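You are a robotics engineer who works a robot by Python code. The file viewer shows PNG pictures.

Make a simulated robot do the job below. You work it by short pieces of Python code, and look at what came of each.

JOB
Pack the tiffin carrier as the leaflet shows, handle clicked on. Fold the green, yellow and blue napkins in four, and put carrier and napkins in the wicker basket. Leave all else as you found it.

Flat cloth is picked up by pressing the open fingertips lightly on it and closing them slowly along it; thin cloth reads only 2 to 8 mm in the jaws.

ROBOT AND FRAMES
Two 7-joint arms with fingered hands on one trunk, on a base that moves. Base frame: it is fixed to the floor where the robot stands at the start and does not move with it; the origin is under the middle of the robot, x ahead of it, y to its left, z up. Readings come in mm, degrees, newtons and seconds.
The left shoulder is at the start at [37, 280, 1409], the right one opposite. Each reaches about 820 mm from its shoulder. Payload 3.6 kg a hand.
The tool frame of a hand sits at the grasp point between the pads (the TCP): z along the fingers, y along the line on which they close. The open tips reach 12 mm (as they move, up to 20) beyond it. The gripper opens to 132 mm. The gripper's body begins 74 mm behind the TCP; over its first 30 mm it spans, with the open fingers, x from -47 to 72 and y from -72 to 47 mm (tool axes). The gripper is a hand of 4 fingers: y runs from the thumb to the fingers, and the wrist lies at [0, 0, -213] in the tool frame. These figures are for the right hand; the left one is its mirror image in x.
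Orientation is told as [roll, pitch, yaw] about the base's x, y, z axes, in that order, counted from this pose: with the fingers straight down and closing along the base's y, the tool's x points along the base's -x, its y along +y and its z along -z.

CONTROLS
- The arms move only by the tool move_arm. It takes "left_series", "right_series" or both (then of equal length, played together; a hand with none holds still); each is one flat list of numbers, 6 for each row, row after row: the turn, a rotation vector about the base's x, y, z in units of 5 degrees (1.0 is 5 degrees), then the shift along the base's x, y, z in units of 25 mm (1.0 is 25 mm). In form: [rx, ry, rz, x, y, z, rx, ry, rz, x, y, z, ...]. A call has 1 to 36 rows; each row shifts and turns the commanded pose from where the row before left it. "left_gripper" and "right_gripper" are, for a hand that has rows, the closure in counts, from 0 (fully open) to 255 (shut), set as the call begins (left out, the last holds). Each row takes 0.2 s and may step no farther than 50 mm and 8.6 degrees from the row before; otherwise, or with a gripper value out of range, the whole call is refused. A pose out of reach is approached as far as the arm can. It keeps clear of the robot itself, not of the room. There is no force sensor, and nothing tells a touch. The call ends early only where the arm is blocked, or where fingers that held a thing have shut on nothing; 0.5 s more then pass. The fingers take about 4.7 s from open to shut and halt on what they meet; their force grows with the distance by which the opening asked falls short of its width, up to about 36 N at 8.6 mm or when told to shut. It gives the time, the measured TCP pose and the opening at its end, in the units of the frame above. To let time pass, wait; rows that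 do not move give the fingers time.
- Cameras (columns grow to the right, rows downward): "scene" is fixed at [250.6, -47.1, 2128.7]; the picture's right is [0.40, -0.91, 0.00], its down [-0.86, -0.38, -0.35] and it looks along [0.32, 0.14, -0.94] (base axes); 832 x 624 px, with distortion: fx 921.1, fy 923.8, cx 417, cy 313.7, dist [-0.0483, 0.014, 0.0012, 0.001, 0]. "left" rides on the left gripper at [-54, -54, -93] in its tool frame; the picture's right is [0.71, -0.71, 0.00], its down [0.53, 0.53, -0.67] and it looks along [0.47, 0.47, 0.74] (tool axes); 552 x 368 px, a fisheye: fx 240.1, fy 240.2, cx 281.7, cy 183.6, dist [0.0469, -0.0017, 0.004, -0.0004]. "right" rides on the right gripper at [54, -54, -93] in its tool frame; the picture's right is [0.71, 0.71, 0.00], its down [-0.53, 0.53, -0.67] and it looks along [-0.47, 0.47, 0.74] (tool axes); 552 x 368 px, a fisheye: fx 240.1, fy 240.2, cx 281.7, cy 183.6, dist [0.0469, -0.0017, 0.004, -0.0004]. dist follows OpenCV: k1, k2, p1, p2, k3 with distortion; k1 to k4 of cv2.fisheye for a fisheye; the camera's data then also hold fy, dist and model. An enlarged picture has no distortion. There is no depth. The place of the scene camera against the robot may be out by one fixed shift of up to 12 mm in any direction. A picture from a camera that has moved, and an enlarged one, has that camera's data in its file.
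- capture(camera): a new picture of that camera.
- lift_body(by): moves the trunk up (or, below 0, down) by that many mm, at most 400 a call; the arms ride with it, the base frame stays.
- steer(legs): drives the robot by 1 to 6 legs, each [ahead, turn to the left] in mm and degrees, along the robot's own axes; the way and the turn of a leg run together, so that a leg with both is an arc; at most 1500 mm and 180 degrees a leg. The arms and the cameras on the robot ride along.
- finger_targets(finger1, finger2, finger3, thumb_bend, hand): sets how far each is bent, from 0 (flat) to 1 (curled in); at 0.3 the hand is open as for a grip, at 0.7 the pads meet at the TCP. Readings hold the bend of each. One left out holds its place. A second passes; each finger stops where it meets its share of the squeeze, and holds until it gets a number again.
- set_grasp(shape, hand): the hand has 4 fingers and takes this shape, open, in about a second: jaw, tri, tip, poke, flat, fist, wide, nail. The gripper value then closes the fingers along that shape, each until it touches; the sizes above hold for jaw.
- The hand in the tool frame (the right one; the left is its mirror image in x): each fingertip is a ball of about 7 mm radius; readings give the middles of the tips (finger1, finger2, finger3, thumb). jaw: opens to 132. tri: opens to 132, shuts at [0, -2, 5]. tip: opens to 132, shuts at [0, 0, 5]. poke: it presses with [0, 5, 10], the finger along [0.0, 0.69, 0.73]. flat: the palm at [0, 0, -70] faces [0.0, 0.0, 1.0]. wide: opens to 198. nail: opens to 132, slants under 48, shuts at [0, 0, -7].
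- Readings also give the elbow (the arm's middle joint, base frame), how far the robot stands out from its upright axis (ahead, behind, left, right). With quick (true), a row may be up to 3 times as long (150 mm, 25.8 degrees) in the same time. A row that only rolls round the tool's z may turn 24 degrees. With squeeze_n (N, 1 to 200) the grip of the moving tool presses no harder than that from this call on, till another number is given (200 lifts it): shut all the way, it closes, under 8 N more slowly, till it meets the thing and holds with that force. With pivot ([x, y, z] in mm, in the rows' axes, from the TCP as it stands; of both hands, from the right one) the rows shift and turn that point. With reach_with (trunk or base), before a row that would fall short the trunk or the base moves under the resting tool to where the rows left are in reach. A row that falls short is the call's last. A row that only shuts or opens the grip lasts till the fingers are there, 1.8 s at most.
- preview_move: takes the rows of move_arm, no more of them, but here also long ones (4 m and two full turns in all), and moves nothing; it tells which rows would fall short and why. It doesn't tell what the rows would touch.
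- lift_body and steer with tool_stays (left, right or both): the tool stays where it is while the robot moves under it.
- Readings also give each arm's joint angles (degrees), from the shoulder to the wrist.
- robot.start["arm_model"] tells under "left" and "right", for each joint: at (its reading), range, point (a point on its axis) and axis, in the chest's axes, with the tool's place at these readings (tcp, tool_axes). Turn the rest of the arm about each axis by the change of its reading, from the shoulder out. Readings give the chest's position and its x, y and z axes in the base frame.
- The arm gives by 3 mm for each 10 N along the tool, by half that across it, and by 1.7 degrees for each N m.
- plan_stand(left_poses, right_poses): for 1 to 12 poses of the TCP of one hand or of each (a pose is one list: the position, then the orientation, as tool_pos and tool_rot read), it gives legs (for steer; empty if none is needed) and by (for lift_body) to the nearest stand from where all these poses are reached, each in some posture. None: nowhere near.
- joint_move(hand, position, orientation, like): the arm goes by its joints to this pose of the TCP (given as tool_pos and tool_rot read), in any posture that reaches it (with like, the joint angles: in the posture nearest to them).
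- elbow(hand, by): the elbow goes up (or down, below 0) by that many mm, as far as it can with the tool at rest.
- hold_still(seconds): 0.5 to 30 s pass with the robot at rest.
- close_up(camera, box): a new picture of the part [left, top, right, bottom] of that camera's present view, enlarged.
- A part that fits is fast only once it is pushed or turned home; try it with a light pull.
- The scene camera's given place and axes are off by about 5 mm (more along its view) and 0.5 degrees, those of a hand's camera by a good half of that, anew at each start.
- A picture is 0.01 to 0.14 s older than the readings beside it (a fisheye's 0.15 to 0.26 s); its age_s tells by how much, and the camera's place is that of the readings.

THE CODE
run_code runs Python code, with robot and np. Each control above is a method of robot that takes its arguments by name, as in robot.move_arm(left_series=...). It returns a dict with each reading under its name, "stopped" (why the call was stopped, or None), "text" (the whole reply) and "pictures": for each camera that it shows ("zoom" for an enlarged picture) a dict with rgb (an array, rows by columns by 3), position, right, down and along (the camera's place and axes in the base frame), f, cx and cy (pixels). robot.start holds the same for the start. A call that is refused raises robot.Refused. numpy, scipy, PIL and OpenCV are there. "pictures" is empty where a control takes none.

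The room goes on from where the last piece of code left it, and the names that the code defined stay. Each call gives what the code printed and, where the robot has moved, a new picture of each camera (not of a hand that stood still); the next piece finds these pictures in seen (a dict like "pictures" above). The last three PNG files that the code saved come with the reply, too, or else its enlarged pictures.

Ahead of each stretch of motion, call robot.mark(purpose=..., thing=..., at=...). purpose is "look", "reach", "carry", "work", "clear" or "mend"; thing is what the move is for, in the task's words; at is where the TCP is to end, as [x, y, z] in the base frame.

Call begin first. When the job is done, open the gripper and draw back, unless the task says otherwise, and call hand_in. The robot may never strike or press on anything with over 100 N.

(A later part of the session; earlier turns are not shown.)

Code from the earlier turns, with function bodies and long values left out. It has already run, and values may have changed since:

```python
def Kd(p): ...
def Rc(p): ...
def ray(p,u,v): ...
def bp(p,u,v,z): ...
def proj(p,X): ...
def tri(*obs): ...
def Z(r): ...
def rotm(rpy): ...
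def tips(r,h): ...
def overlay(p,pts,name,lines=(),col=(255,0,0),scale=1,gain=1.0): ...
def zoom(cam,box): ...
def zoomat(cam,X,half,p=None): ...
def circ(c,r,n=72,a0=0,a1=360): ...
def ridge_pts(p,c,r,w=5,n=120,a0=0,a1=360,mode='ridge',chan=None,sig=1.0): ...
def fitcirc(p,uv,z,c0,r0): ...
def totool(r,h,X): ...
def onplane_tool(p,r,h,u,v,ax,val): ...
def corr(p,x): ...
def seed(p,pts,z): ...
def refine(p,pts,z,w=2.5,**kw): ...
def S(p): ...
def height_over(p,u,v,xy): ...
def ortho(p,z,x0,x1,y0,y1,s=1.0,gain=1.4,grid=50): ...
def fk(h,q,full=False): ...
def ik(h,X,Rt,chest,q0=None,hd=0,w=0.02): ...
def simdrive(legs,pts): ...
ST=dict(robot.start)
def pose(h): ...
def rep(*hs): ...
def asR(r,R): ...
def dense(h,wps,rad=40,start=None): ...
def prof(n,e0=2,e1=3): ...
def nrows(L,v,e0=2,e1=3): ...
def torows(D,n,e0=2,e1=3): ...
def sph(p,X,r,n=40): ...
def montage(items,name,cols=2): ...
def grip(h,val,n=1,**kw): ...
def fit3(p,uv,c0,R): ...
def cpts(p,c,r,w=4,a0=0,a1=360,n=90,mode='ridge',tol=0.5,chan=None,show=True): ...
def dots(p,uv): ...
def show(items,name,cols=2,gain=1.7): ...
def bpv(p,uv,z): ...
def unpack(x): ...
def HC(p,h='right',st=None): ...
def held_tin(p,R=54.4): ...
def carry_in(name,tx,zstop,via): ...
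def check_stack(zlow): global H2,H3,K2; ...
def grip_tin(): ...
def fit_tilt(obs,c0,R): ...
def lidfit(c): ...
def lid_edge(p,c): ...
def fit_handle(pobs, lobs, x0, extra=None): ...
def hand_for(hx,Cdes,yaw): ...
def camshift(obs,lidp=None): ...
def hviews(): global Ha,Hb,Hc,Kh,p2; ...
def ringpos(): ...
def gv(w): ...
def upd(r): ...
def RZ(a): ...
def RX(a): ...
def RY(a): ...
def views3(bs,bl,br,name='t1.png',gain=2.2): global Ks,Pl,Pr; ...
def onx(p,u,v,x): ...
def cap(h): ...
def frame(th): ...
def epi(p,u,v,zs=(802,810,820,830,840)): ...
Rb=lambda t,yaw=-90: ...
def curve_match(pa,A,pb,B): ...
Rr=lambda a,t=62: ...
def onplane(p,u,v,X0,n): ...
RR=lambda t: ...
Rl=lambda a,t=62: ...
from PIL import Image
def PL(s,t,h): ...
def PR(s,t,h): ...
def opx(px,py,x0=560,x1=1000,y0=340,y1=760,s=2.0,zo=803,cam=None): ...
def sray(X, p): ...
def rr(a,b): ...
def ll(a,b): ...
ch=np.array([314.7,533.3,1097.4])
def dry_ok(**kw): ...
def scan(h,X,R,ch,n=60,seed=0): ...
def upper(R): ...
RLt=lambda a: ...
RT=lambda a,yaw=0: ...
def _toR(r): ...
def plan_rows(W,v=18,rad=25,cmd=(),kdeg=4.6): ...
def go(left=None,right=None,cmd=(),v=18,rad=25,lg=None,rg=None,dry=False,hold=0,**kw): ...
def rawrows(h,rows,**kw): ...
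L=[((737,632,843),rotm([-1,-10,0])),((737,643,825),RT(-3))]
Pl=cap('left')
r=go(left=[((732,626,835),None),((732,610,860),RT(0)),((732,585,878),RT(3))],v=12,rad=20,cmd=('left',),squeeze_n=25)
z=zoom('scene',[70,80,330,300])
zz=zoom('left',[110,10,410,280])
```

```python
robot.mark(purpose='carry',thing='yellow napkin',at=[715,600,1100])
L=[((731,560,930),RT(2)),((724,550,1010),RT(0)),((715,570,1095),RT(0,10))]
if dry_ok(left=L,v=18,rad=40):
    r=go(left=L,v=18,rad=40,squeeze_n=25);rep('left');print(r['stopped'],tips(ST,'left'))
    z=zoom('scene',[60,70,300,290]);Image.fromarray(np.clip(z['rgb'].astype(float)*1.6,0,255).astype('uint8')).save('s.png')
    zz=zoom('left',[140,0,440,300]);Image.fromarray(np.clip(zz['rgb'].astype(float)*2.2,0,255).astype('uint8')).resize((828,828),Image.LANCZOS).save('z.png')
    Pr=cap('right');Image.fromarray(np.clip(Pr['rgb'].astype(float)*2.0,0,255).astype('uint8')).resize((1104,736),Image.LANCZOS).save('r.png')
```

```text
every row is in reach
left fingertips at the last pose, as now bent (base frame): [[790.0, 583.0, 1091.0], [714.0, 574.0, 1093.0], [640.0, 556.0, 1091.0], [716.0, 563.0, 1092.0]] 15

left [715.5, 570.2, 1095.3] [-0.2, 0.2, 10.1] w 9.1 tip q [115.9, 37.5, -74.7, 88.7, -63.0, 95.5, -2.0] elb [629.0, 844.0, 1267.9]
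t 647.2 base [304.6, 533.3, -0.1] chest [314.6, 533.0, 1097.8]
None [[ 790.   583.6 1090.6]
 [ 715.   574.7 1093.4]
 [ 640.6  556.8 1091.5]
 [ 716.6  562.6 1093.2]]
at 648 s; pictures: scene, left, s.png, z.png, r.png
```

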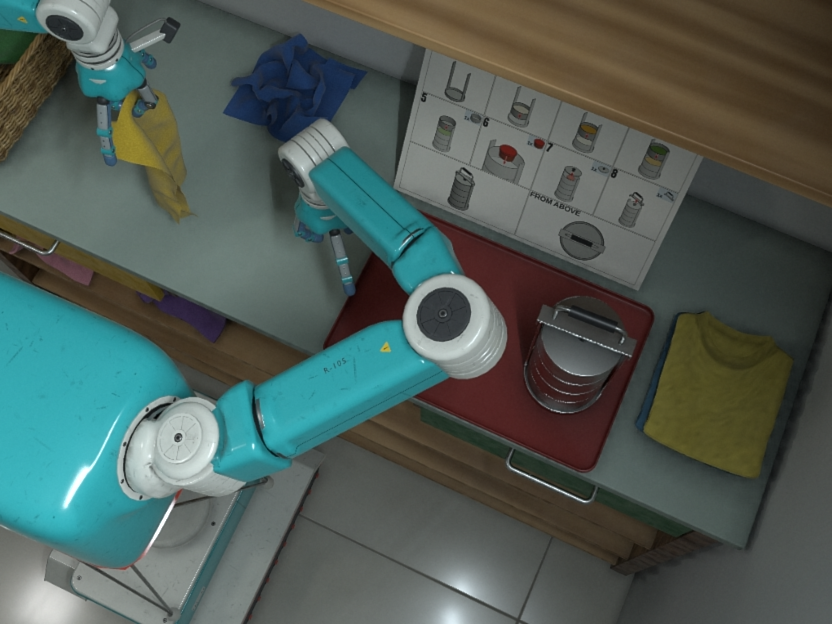

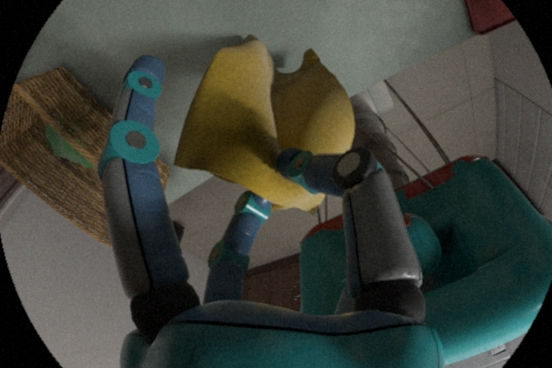

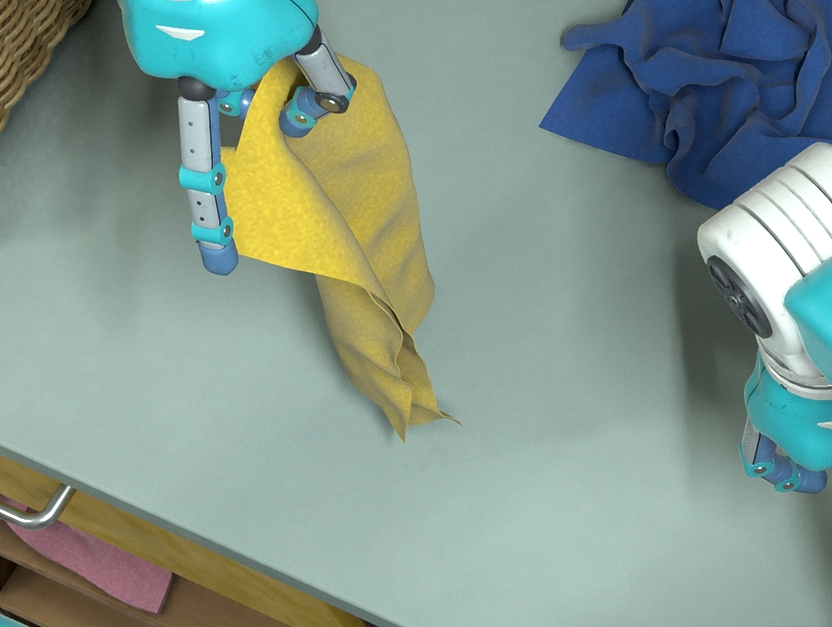

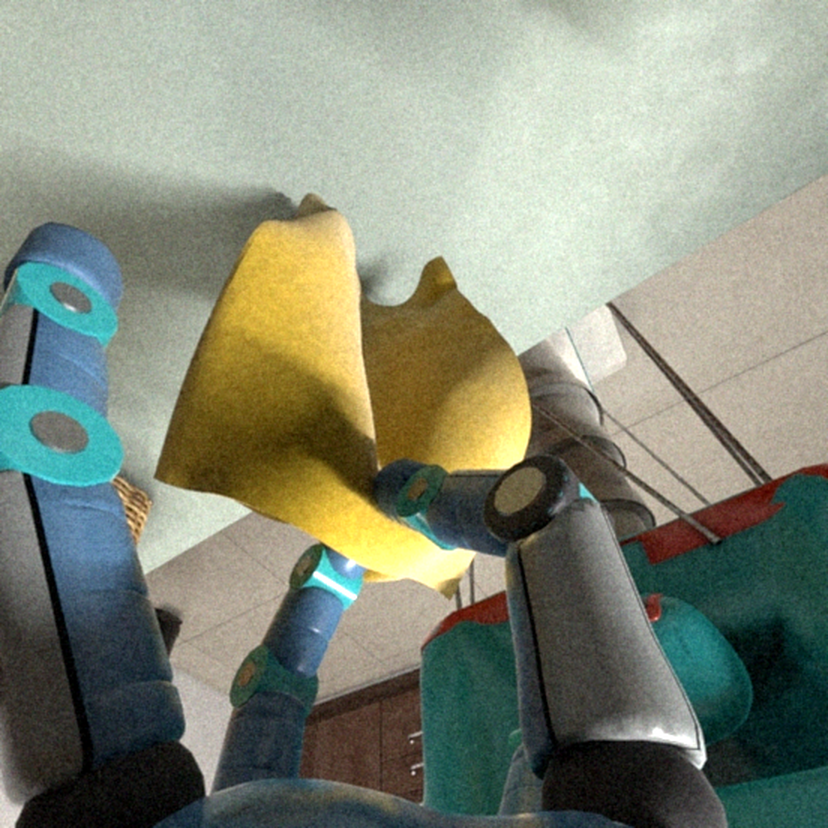

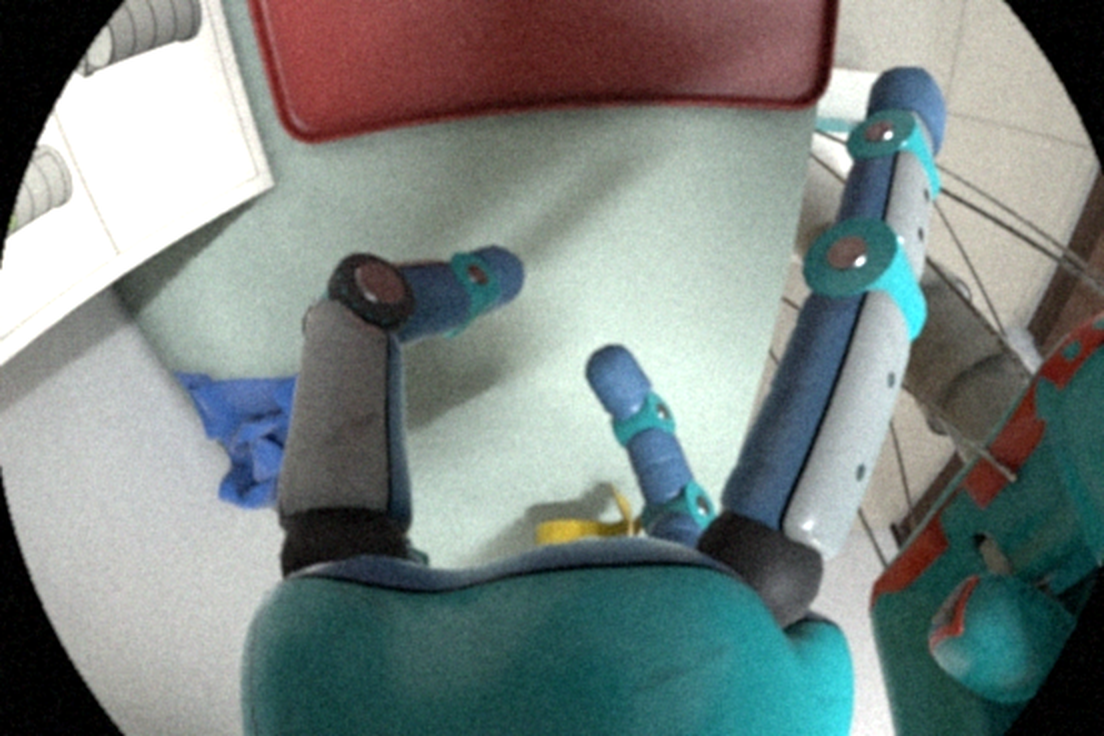

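```python
k=552/828
print('front top',tri((z,463,425),(zz,440*k,258*k)),tri((z,405,441),(zz,440*k,258*k)))
print('spine tail',tri((z,435,287),(zz,310*k,195*k)))
print('top spine corner',[bp(zz,157*k,481*k,h).round() for h in (1060,1080,1100)])
zr=zoom('right',[255,215,345,305]);Image.fromarray(np.clip(zr['rgb'].astype(float)*2.0,0,255).astype('uint8')).save('r.png')
z5=zoom('scene',[135,140,215,230]);Image.fromarray(np.clip(z5['rgb'].astype(float)*1.9,0,255).astype('uint8')).save('s.png')
print(tri((z,463,425),(Pr,612/2,487/2)))
for yaw,t in ((-90,25),(-90,50),(90,25)):
    R_=RY(-t)@rotm([0,0,yaw])
    s=scan('left',np.array([875,995,838.]),R_,ch,14)
    print(yaw,t);[print('  ',q.round(),P[3].round()) for q,P in s if P[3][2]>1000]
```

```text
front top (array([693.9, 535.1, 824.5]), [3.9, 3.9]) (array([682.5, 548.1, 819.7]), [12.3, 12.3])
spine tail (array([768.6, 589.8, 819.2]), [1.0, 1.0])
top spine corner [array([ 744.,  642., 1060.]), array([ 749.,  624., 1080.]), array([ 755.,  606., 1100.])]
(array([695.7, 529.1, 833.6]), [3.0, 3.0])
-90 25
   [ 73.  -6.  90.  87. -45. -87. -63.] [ 638.  748. 1000.]
   [ 76.  -6.  95.  87. 132.  85. 114.] [ 643.  744. 1015.]
   [  41.   67.  -38.   86. -113.   68. -157.] [ 506. 1074. 1031.]
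   [  67.   77.  -81.   86.  -97.   49. -151.] [ 522. 1075. 1121.]
-90 50
   [  76.   83. -107.  101.   19.  -24.   94.] [ 500. 1086. 1150.]
   [  98.   75. -139.  100.   -7.  -22.  133.] [ 537. 1051. 1198.]
   [  40.   80.  -58.  101. -142.   33. -121.] [ 462. 1104. 1073.]
90 25
   [  37.   62.  -28.   85.   61.  -74. -160.] [ 506. 1065. 1002.]
   [  41.   66.  -37.   86.   66.  -69. -157.] [ 506. 1073. 1028.]
   [  68.   77.  -83.   87.   83.  -48. -150.] [ 523. 1074. 1125.]
   [  78.   77.  -97.   87.   88.  -42. -150.] [ 531. 1067. 1148.]
   [  59.   75.  -69.   87. -101.   54.   28.] [ 516. 1079. 1099.]
   [ 66.  77. -80.  86. -98.  49.  29.] [ 522. 1076. 1119.]
   [104.  10. 142.  86. 103.  53. -83.] [ 661.  774. 1171.]
   [ 102.   69. -137.   86.  -71.   24.   25.] [ 562. 1024. 1213.]
   [ 103.   69. -138.   86.  -70.   23.   25.] [ 563. 1023. 1214.]
at 650 s; pictures: r.png, s.png
```

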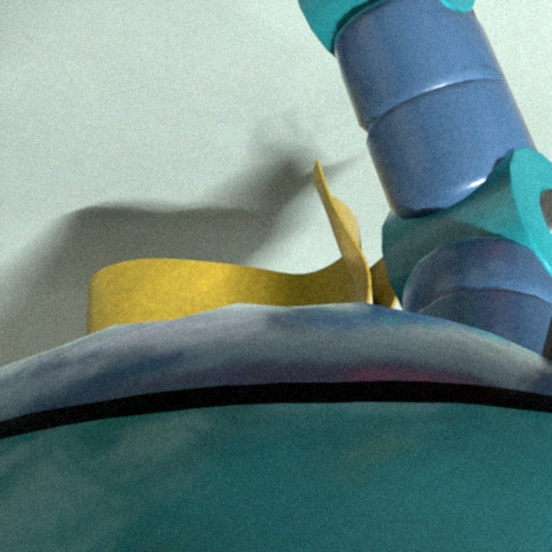

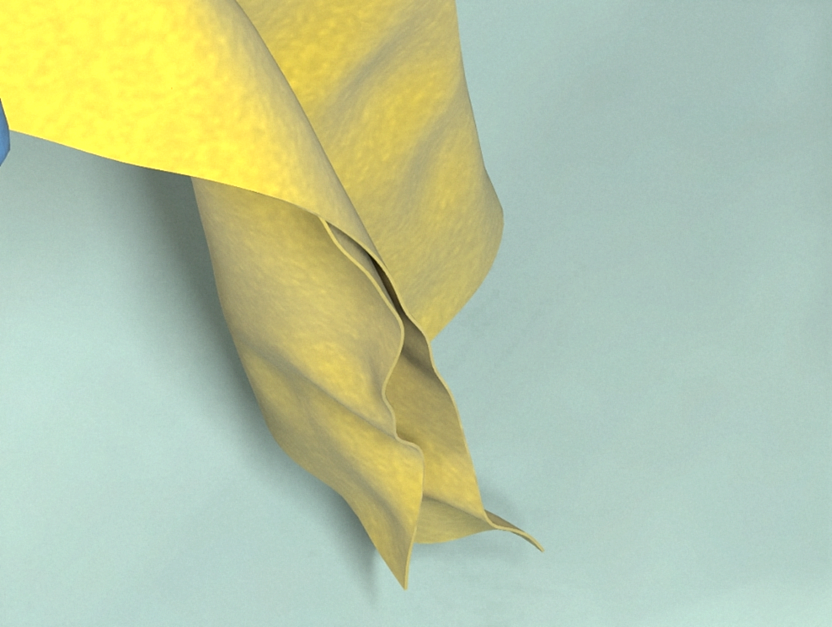

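```python
robot.mark(purpose='carry',thing='yellow napkin',at=[768,990,1100])
L=[((712,660,1190),Rb(4,-20)),((718,790,1214),Rb(8,-52)),((730,900,1214),Rb(10,-78)),((745,990,1212),Rb(12,-98)),((768,990,1100),Rb(15,-103))]
if dry_ok(left=L,v=20,rad=40):
    r=go(left=L,v=20,rad=40,squeeze_n=25);rep('left');print(r['stopped'],tips(ST,'left'))
    Pl=cap('left');Image.fromarray(np.clip(Pl['rgb'].astype(float)*2.4,0,255).astype('uint8')).resize((1104,736),Image.LANCZOS).save('l.png')
    z=zoom('scene',[0,0,160,160]);Image.fromarray(np.clip(z['rgb'].astype(float)*1.8,0,255).astype('uint8')).save('s.png')
```

```text
every row is in reach
left fingertips at the last pose, as now bent (base frame): [[752.0, 916.0, 1092.0], [772.0, 989.0, 1099.0], [785.0, 1064.0, 1101.0], [762.0, 991.0, 1095.0]] 33

left [767.5, 990.2, 1099.8] [14.5, 3.3, -102.6] w 9.1 tip q [99.2, 94.7, -74.5, 96.8, -75.8, 91.2, -167.8] elb [452.0, 1087.0, 1225.1]
t 656.6 base [304.6, 533.3, -0.1] chest [314.4, 533.0, 1097.9]
None [[ 752.2  916.4 1091.2]
 [ 772.2  988.9 1099.1]
 [ 785.1 1064.3 1100.2]
 [ 760.8  992.1 1095.9]]
at 657 s; pictures: scene, left, l.png, s.png
```

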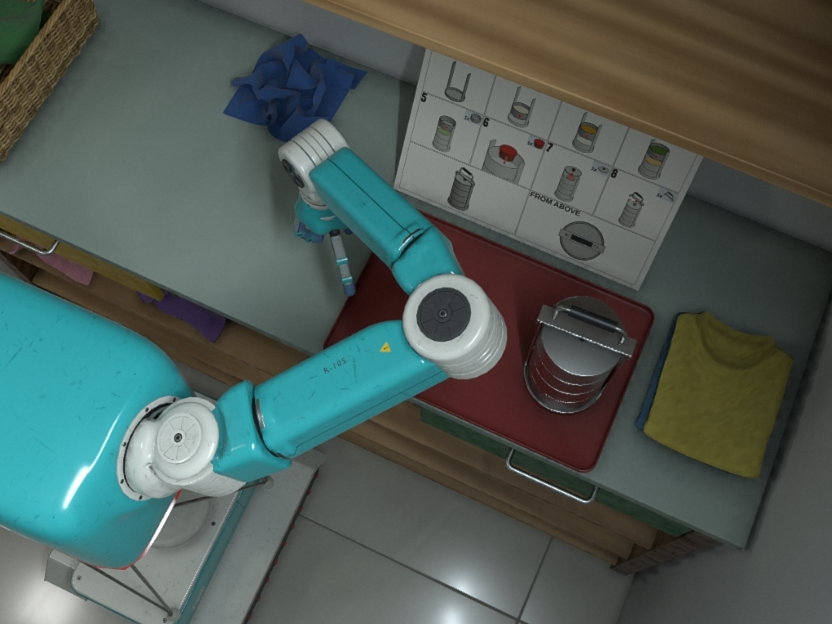

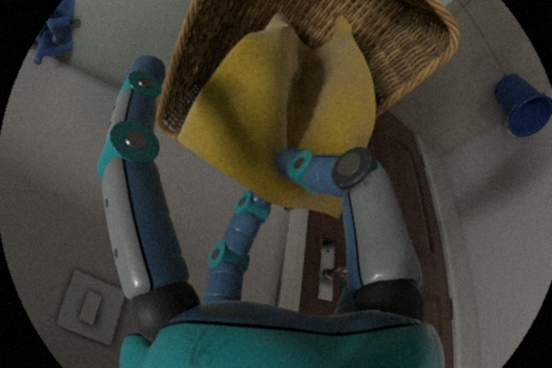

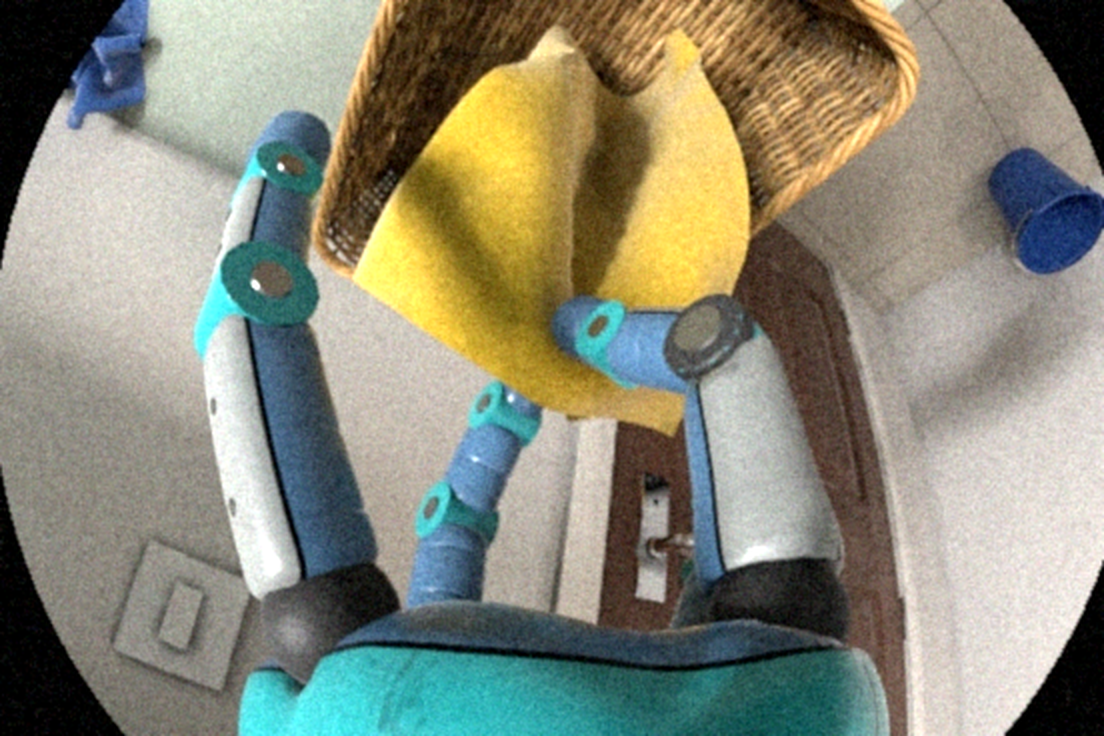

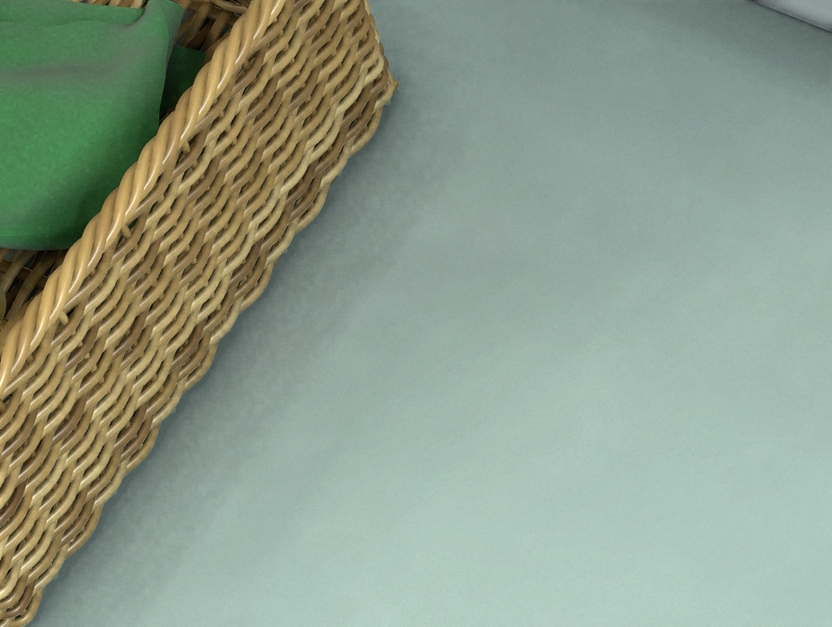

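```python
print(bp(Pl,557/2,27/2,830),bp(Pl,678/2,30/2,830),bp(Pl,625/2,95/2,830))
robot.mark(purpose='work',thing='yellow napkin',at=[958,992,962])
L=[((790,990,1070),Rb(15,-102)),((860,991,1028),Rb(17,-98)),((940,992,994),Rb(20,-94)),((958,992,962),Rb(22,-92))]
if dry_ok(left=L,v=13,rad=30):
    r=go(left=L,v=13,rad=30,squeeze_n=25);rep('left');print(r['stopped'],tips(ST,'left'))
    Pl=cap('left');Image.fromarray(np.clip(Pl['rgb'].astype(float)*2.4,0,255).astype('uint8')).resize((1104,736),Image.LANCZOS).save('l.png')
    z=zoom('scene',[0,0,160,160]);Image.fromarray(np.clip(z['rgb'].astype(float)*1.8,0,255).astype('uint8')).save('s.png')
```

```text
[786.8 954.4 830. ] [ 741.2 1021.4  830. ] [ 802.8 1021.5  830. ]
every row is in reach
left fingertips at the last pose, as now bent (base frame): [[957.0, 916.0, 958.0], [962.0, 991.0, 962.0], [962.0, 1067.0, 960.0], [953.0, 992.0, 957.0]] 21

left [958.2, 991.6, 962.1] [22.2, 0.9, -92.0] w 8.9 tip q [86.5, 64.8, -79.6, 57.3, -84.0, 67.8, -171.1] elb [588.1, 1014.0, 1157.9]
t 661.9 base [304.6, 533.3, -0.1] chest [314.6, 533.1, 1098.0]
None [[ 957.3  916.   956.9]
 [ 963.1  991.1  962. ]
 [ 962.4 1067.6  959.5]
 [ 951.9  992.1  957.3]]
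at 662 s; pictures: scene, left, l.png, s.png
```

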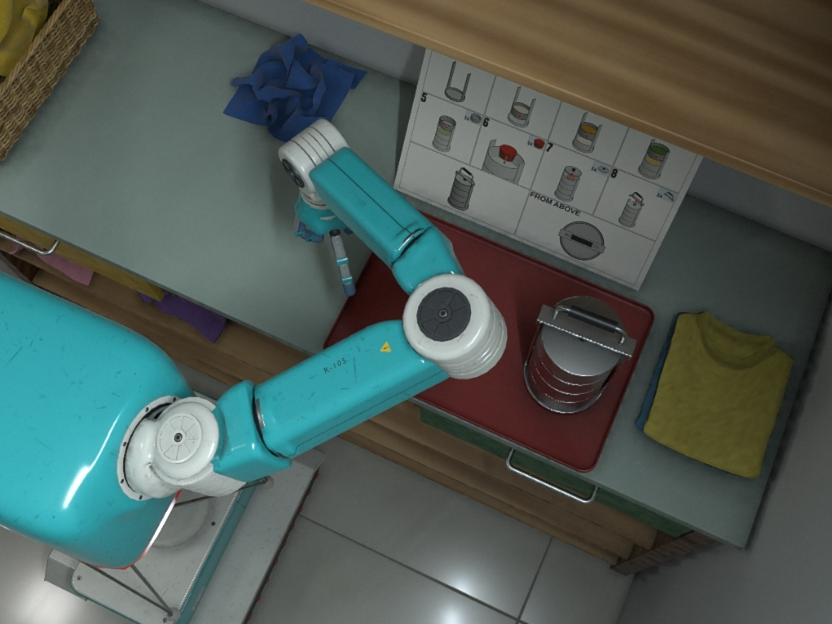

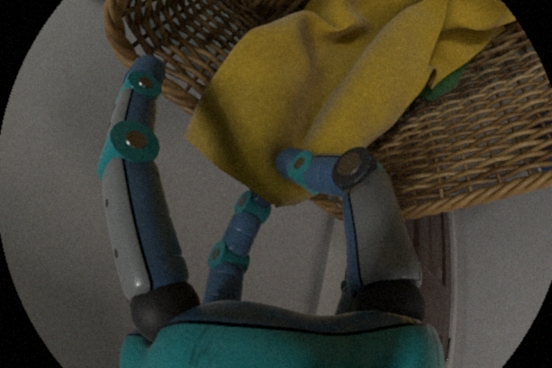

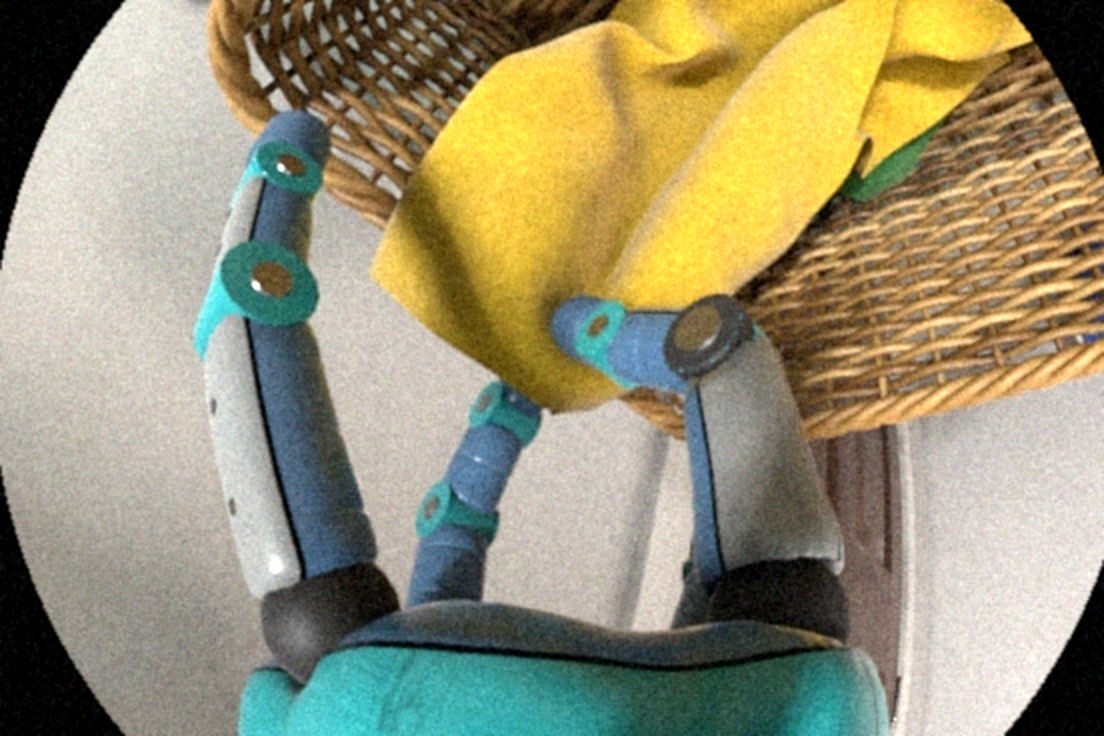

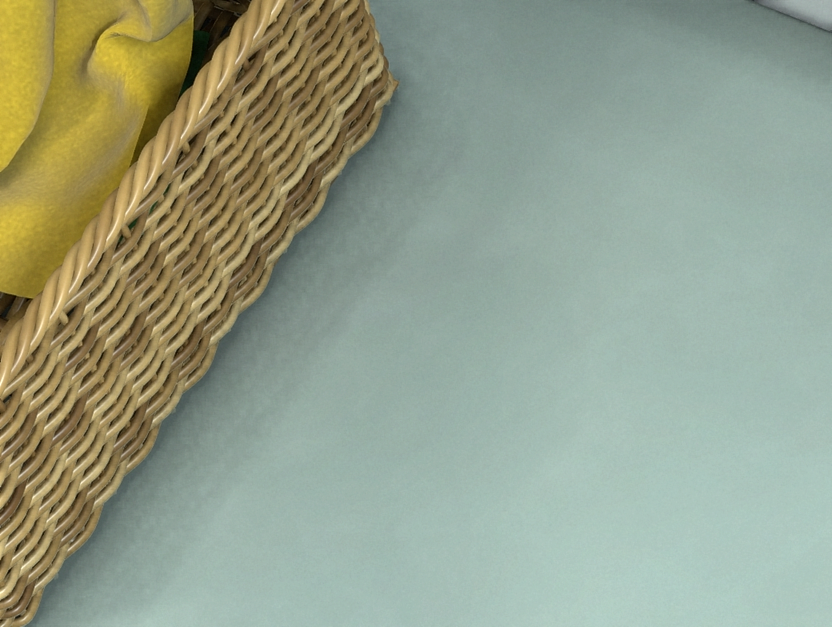

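```python
ortho(Pl,818,740,1000,870,1130,3.2,gain=2.4).save('o.png')
z=zoom('scene',[0,0,70,90]);ortho(z,818,740,1000,870,1130,3.2,gain=1.8).save('o2.png')
zz=zoom('left',[270,0,540,170]);Image.fromarray(np.clip(zz['rgb'].astype(float)*2.2,0,255).astype('uint8')).resize((900,900),Image.LANCZOS).save('z.png')
```

```text
at 662 s; pictures: o.png, o2.png, z.png
```

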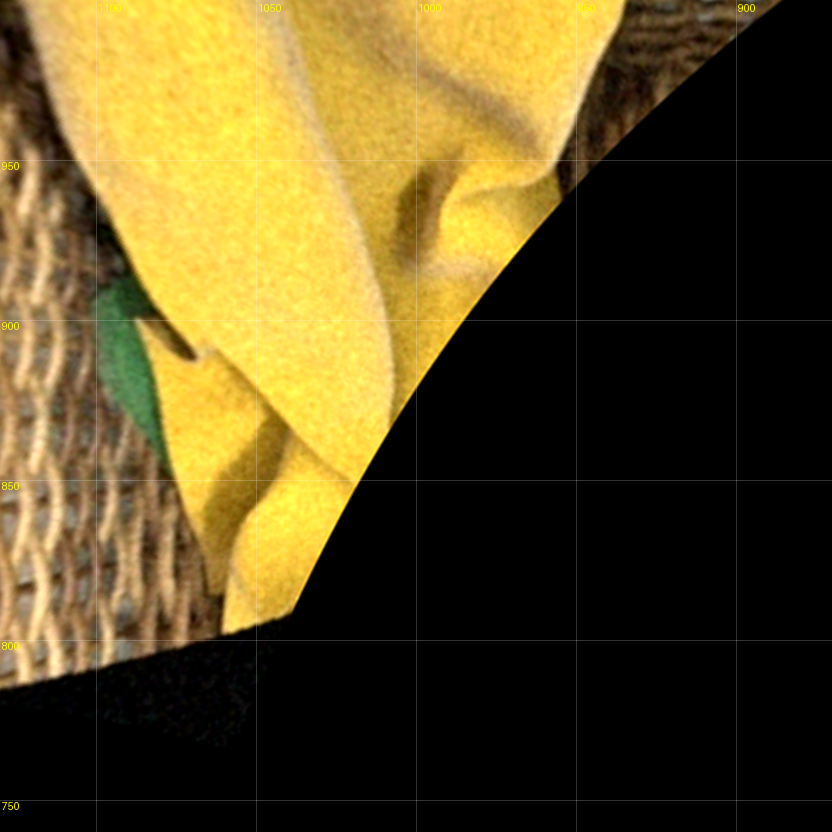

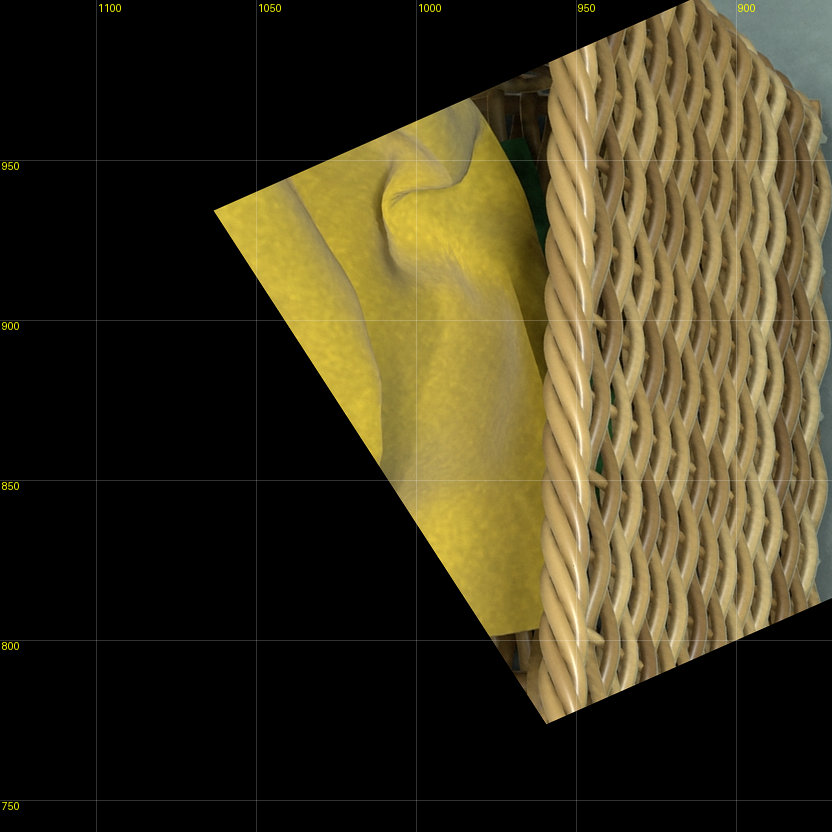

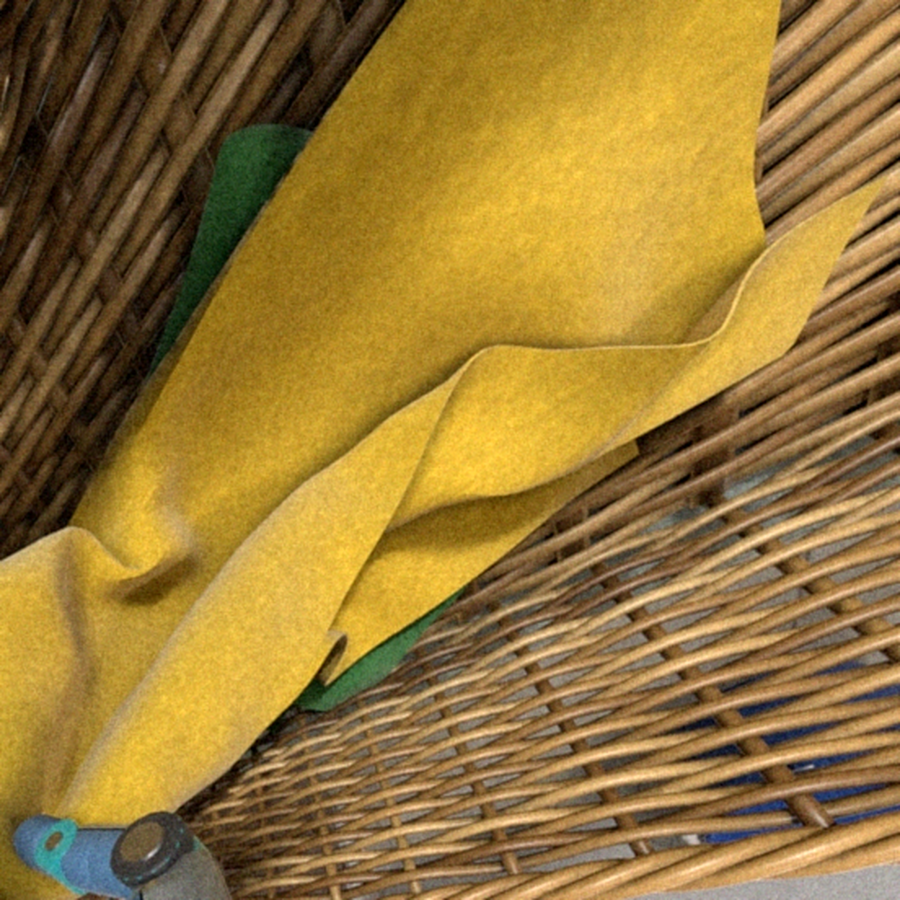

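```python
robot.mark(purpose='mend',thing='yellow napkin',at=[752,955,1100])
L=[((905,990,1015),Rb(20,-95)),((830,980,1070),Rb(17,-100)),((752,955,1104),Rb(14,-104))]
if dry_ok(left=L,v=16,rad=30):
    r=go(left=L,v=16,rad=30,squeeze_n=25);rep('left');print(r['stopped'],tips(ST,'left'))
    Pl=cap('left')
    zz=zoom('left',[200,0,420,180]);Image.fromarray(np.clip(zz['rgb'].astype(float)*2.2,0,255).astype('uint8')).resize((828,828),Image.LANCZOS).save('z.png')
    z=zoom('scene',[0,0,110,130]);Image.fromarray(np.clip(z['rgb'].astype(float)*1.8,0,255).astype('uint8')).save('s.png')
```

```text
every row is in reach
left fingertips at the last pose, as now bent (base frame): [[735.0, 881.0, 1096.0], [756.0, 954.0, 1103.0], [770.0, 1029.0, 1105.0], [746.0, 957.0, 1099.0]] 19

left [751.4, 955.3, 1104.3] [13.5, 3.0, -103.3] w 8.9 tip q [101.4, 94.1, -73.9, 102.3, -74.0, 92.9, -161.6] elb [454.1, 1085.1, 1228.8]
t 666.4 base [304.6, 533.3, -0.1] chest [314.4, 533.0, 1097.4]
None [[ 735.2  881.7 1096.1]
 [ 756.   953.9 1103.5]
 [ 769.9 1029.2 1104.3]
 [ 744.7  957.3 1100.5]]
at 667 s; pictures: scene, left, z.png, s.png
```

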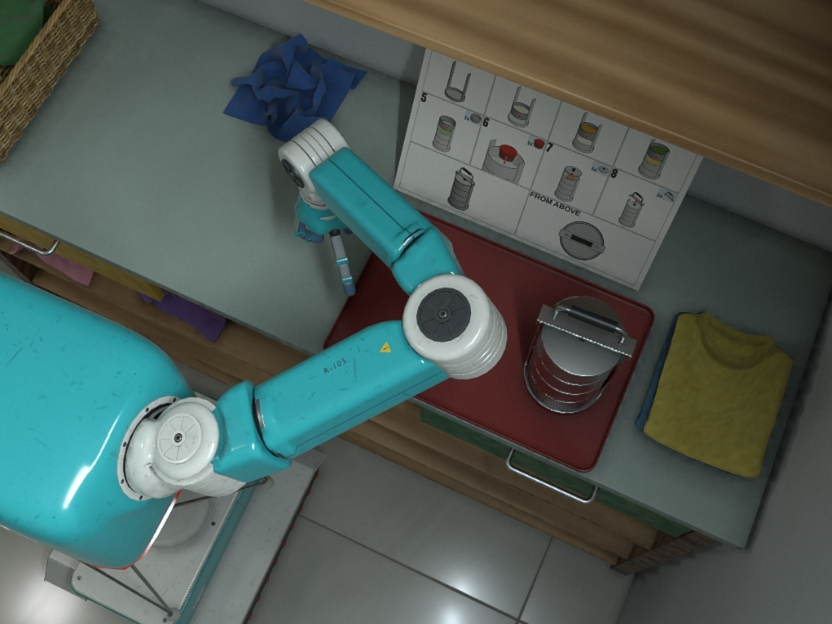

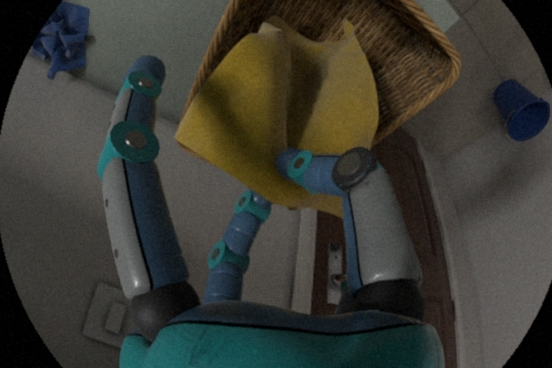

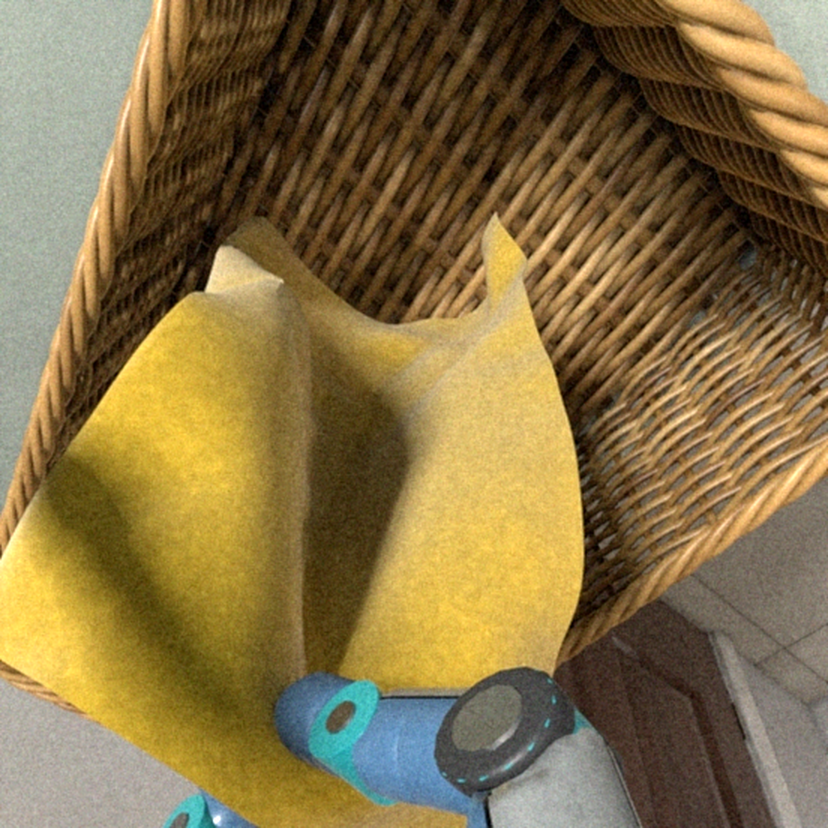

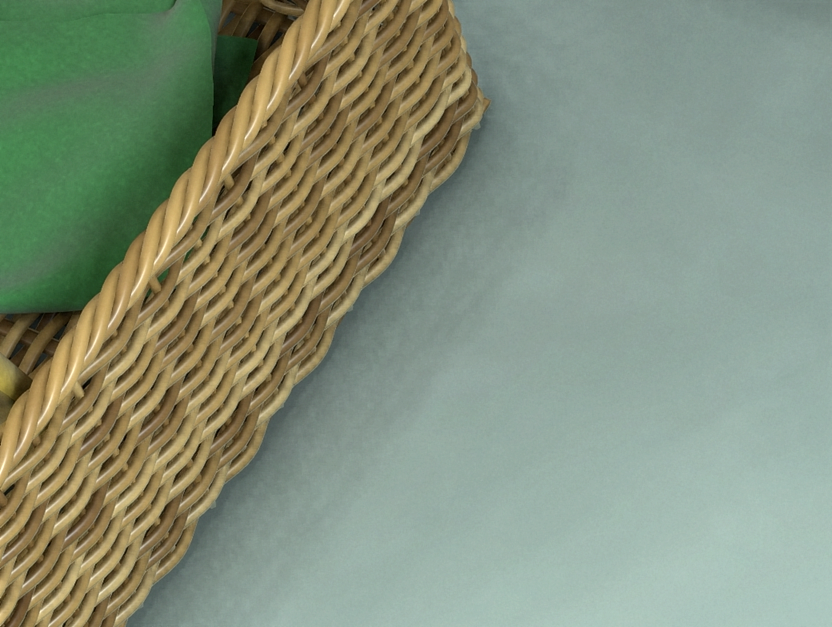

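```python
k=552/828
print(bp(zz,495*k,213*k,835),bp(zz,262*k,217*k,835),bp(zz,400*k,325*k,835))
robot.mark(purpose='work',thing='yellow napkin',at=[950,1015,965])
L=[((762,960,1074),Rb(14,-107)),((812,1003,1040),Rb(16,-98)),((878,1032,1008),Rb(18,-89)),((932,1024,988),Rb(20,-84)),((952,1014,962),Rb(22,-80))]
if dry_ok(left=L,v=13,rad=30):
    r=go(left=L,v=13,rad=30,squeeze_n=25);rep('left');print(r['stopped'],tips(ST,'left'))
    Pl=cap('left')
    zz=zoom('left',[270,0,540,170]);Image.fromarray(np.clip(zz['rgb'].astype(float)*2.2,0,255).astype('uint8')).resize((900,900),Image.LANCZOS).save('z.png')
    ortho(zz,818,740,1000,870,1130,3.2,gain=2.2).save('o.png')
    z=zoom('scene',[0,0,70,90]);ortho(z,818,740,1000,870,1130,3.2,gain=1.8).save('o2.png')
```

```text
[719.5 991.5 835. ] [770.6 913.6 835. ] [770.9 984.7 835. ]
every row is in reach
left fingertips at the last pose, as now bent (base frame): [[966.0, 939.0, 963.0], [956.0, 1015.0, 961.0], [942.0, 1089.0, 953.0], [947.0, 1013.0, 956.0]] 24

left [952.5, 1014.5, 961.1] [22.1, -3.3, -80.9] w 8.9 tip q [86.3, 66.7, -80.6, 56.3, -82.4, 67.1, -162.2] elb [580.8, 1022.0, 1159.1]
t 672.3 base [304.6, 533.3, -0.1] chest [314.7, 533.0, 1097.0]
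None [[ 966.2  939.9  961.4]
 [ 956.  1015.4  959.9]
 [ 942.  1089.5  952.9]
 [ 946.2 1013.4  956.3]]
at 672 s; pictures: scene, left, z.png, o.png, o2.png
```

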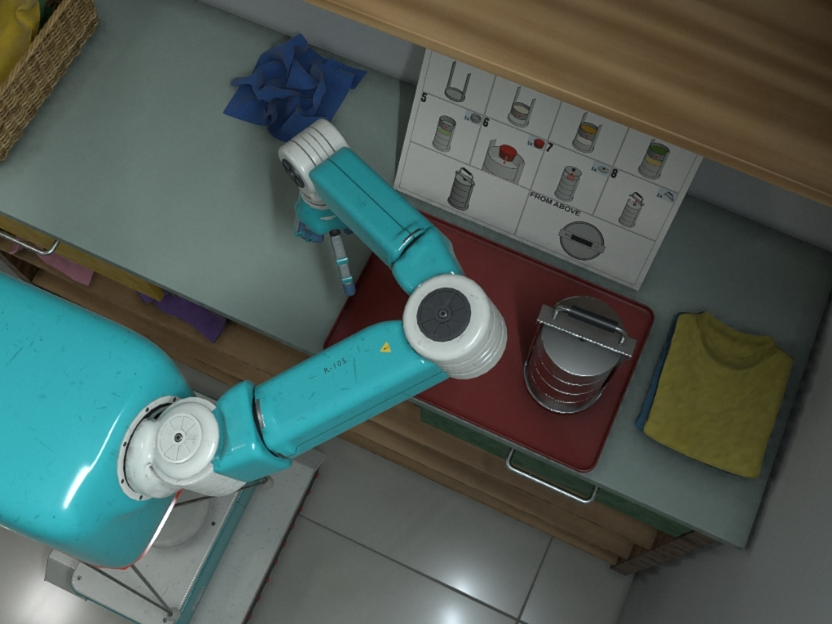

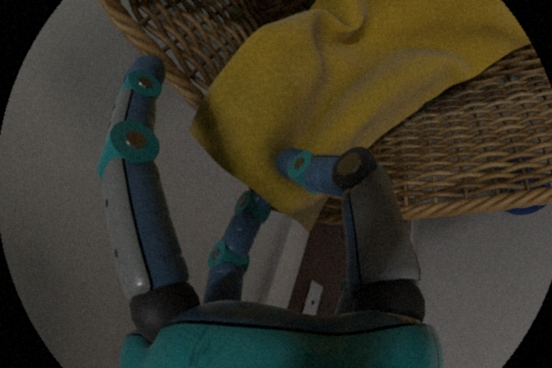

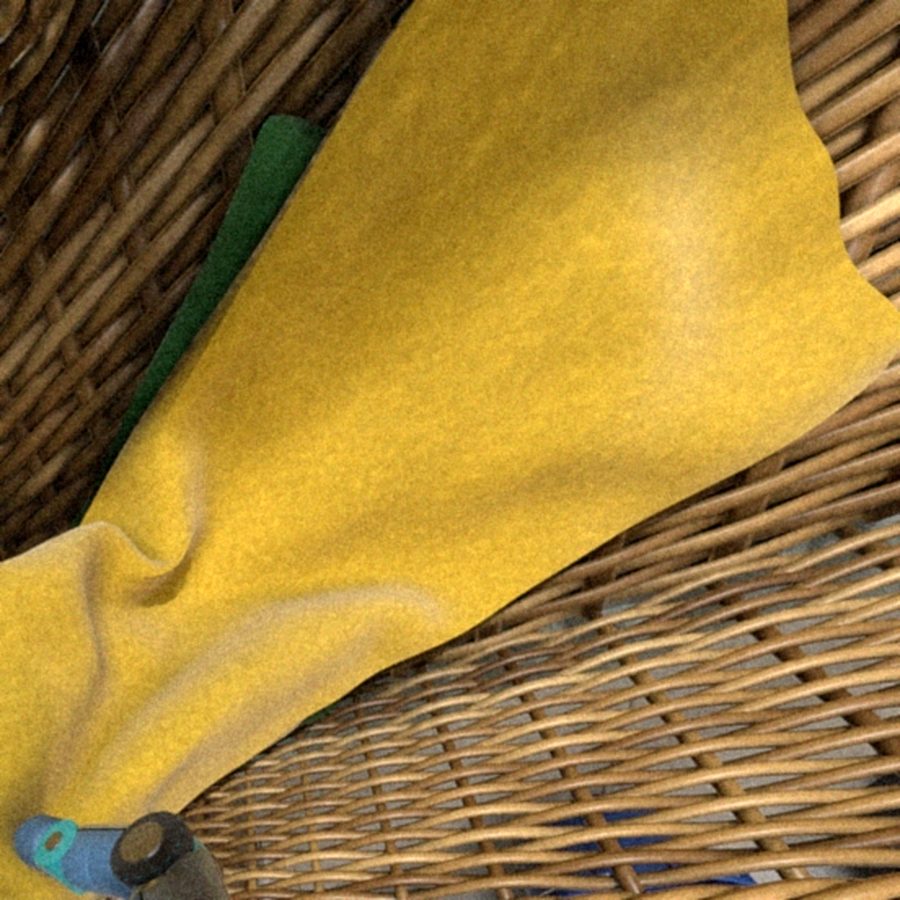

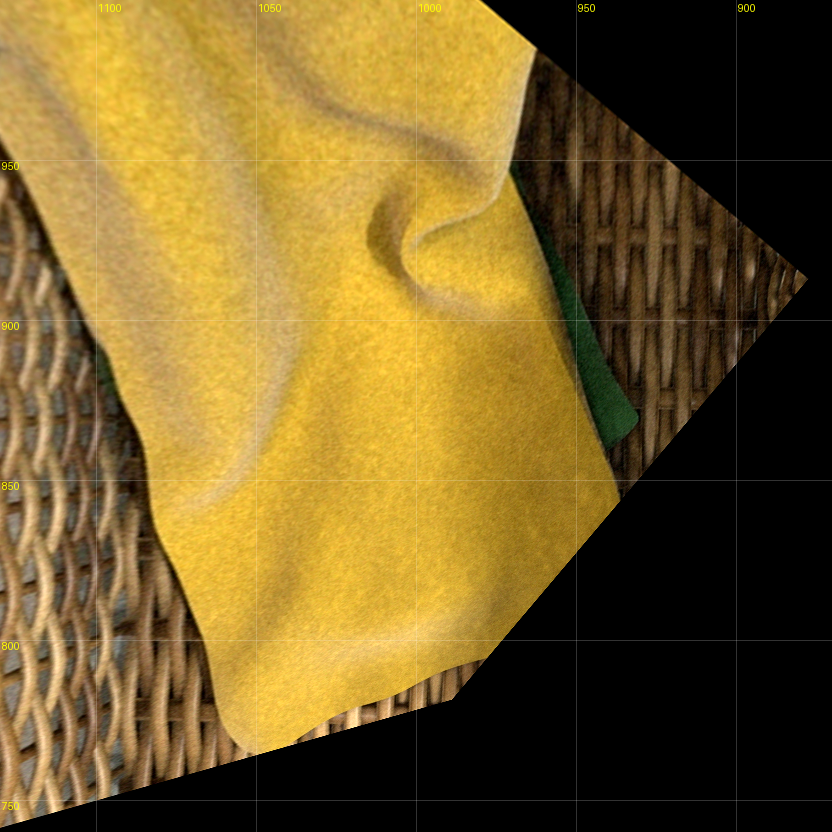

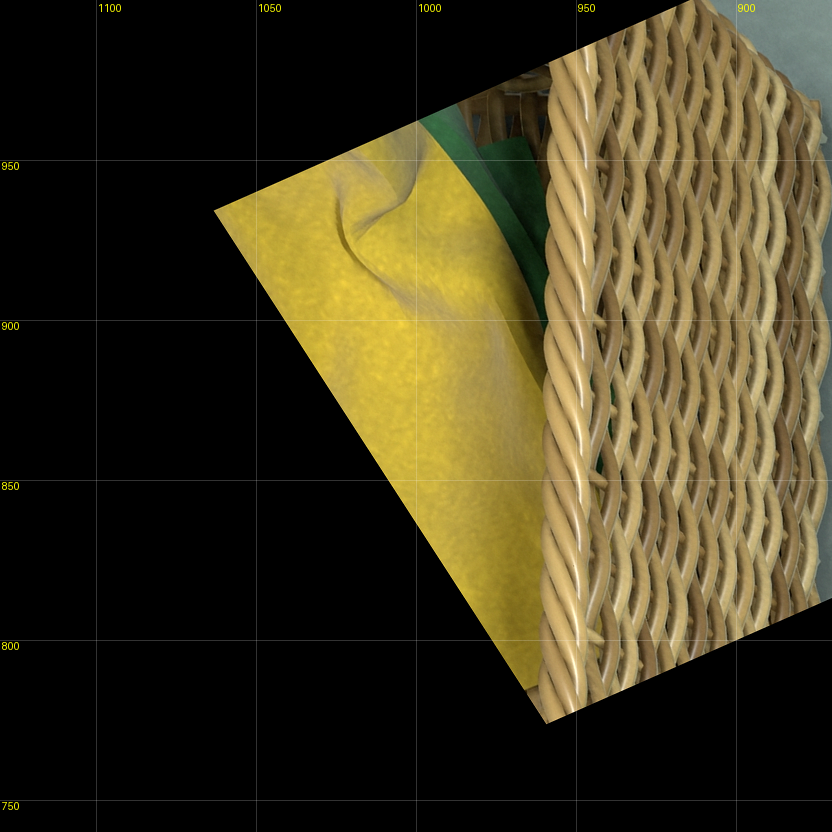

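```python
robot.mark(purpose='work',thing='yellow napkin',at=[986,1000,975])
L=[((986,1000,975),Rb(30,-80))]
if dry_ok(left=L,v=9):
    r=go(left=L,v=9,squeeze_n=25);rep('left');print(r['stopped'],tips(ST,'left'))
    Pl=cap('left')
    zz=zoom('left',[300,0,552,130]);Image.fromarray(np.clip(zz['rgb'].astype(float)*2.2,0,255).astype('uint8')).resize((900,900),Image.LANCZOS).save('z.png')
    ortho(zz,815,740,1000,870,1130,3.2,gain=2.2).save('o.png')
    z=zoom('scene',[0,0,70,90]);ortho(z,815,740,1000,870,1130,3.2,gain=1.8).save('o2.png')
```

```text
every row is in reach
left fingertips at the last pose, as now bent (base frame): [[999.0, 925.0, 979.0], [989.0, 1000.0, 975.0], [976.0, 1074.0, 965.0], [981.0, 998.0, 970.0]] 7

left [985.6, 999.3, 974.9] [29.3, -5.3, -81.2] w 8.9 tip q [86.4, 64.3, -79.2, 54.7, -84.4, 60.6, -160.5] elb [590.0, 1013.0, 1156.0]
t 674.1 base [304.6, 533.3, -0.1] chest [314.7, 533.2, 1097.0]
None [[ 999.4  924.8  978.1]
 [ 989.3 1000.2  974.1]
 [ 976.  1074.2  964.3]
 [ 980.   998.1  969.3]]
at 674 s; pictures: scene, left, z.png, o.png, o2.png
```

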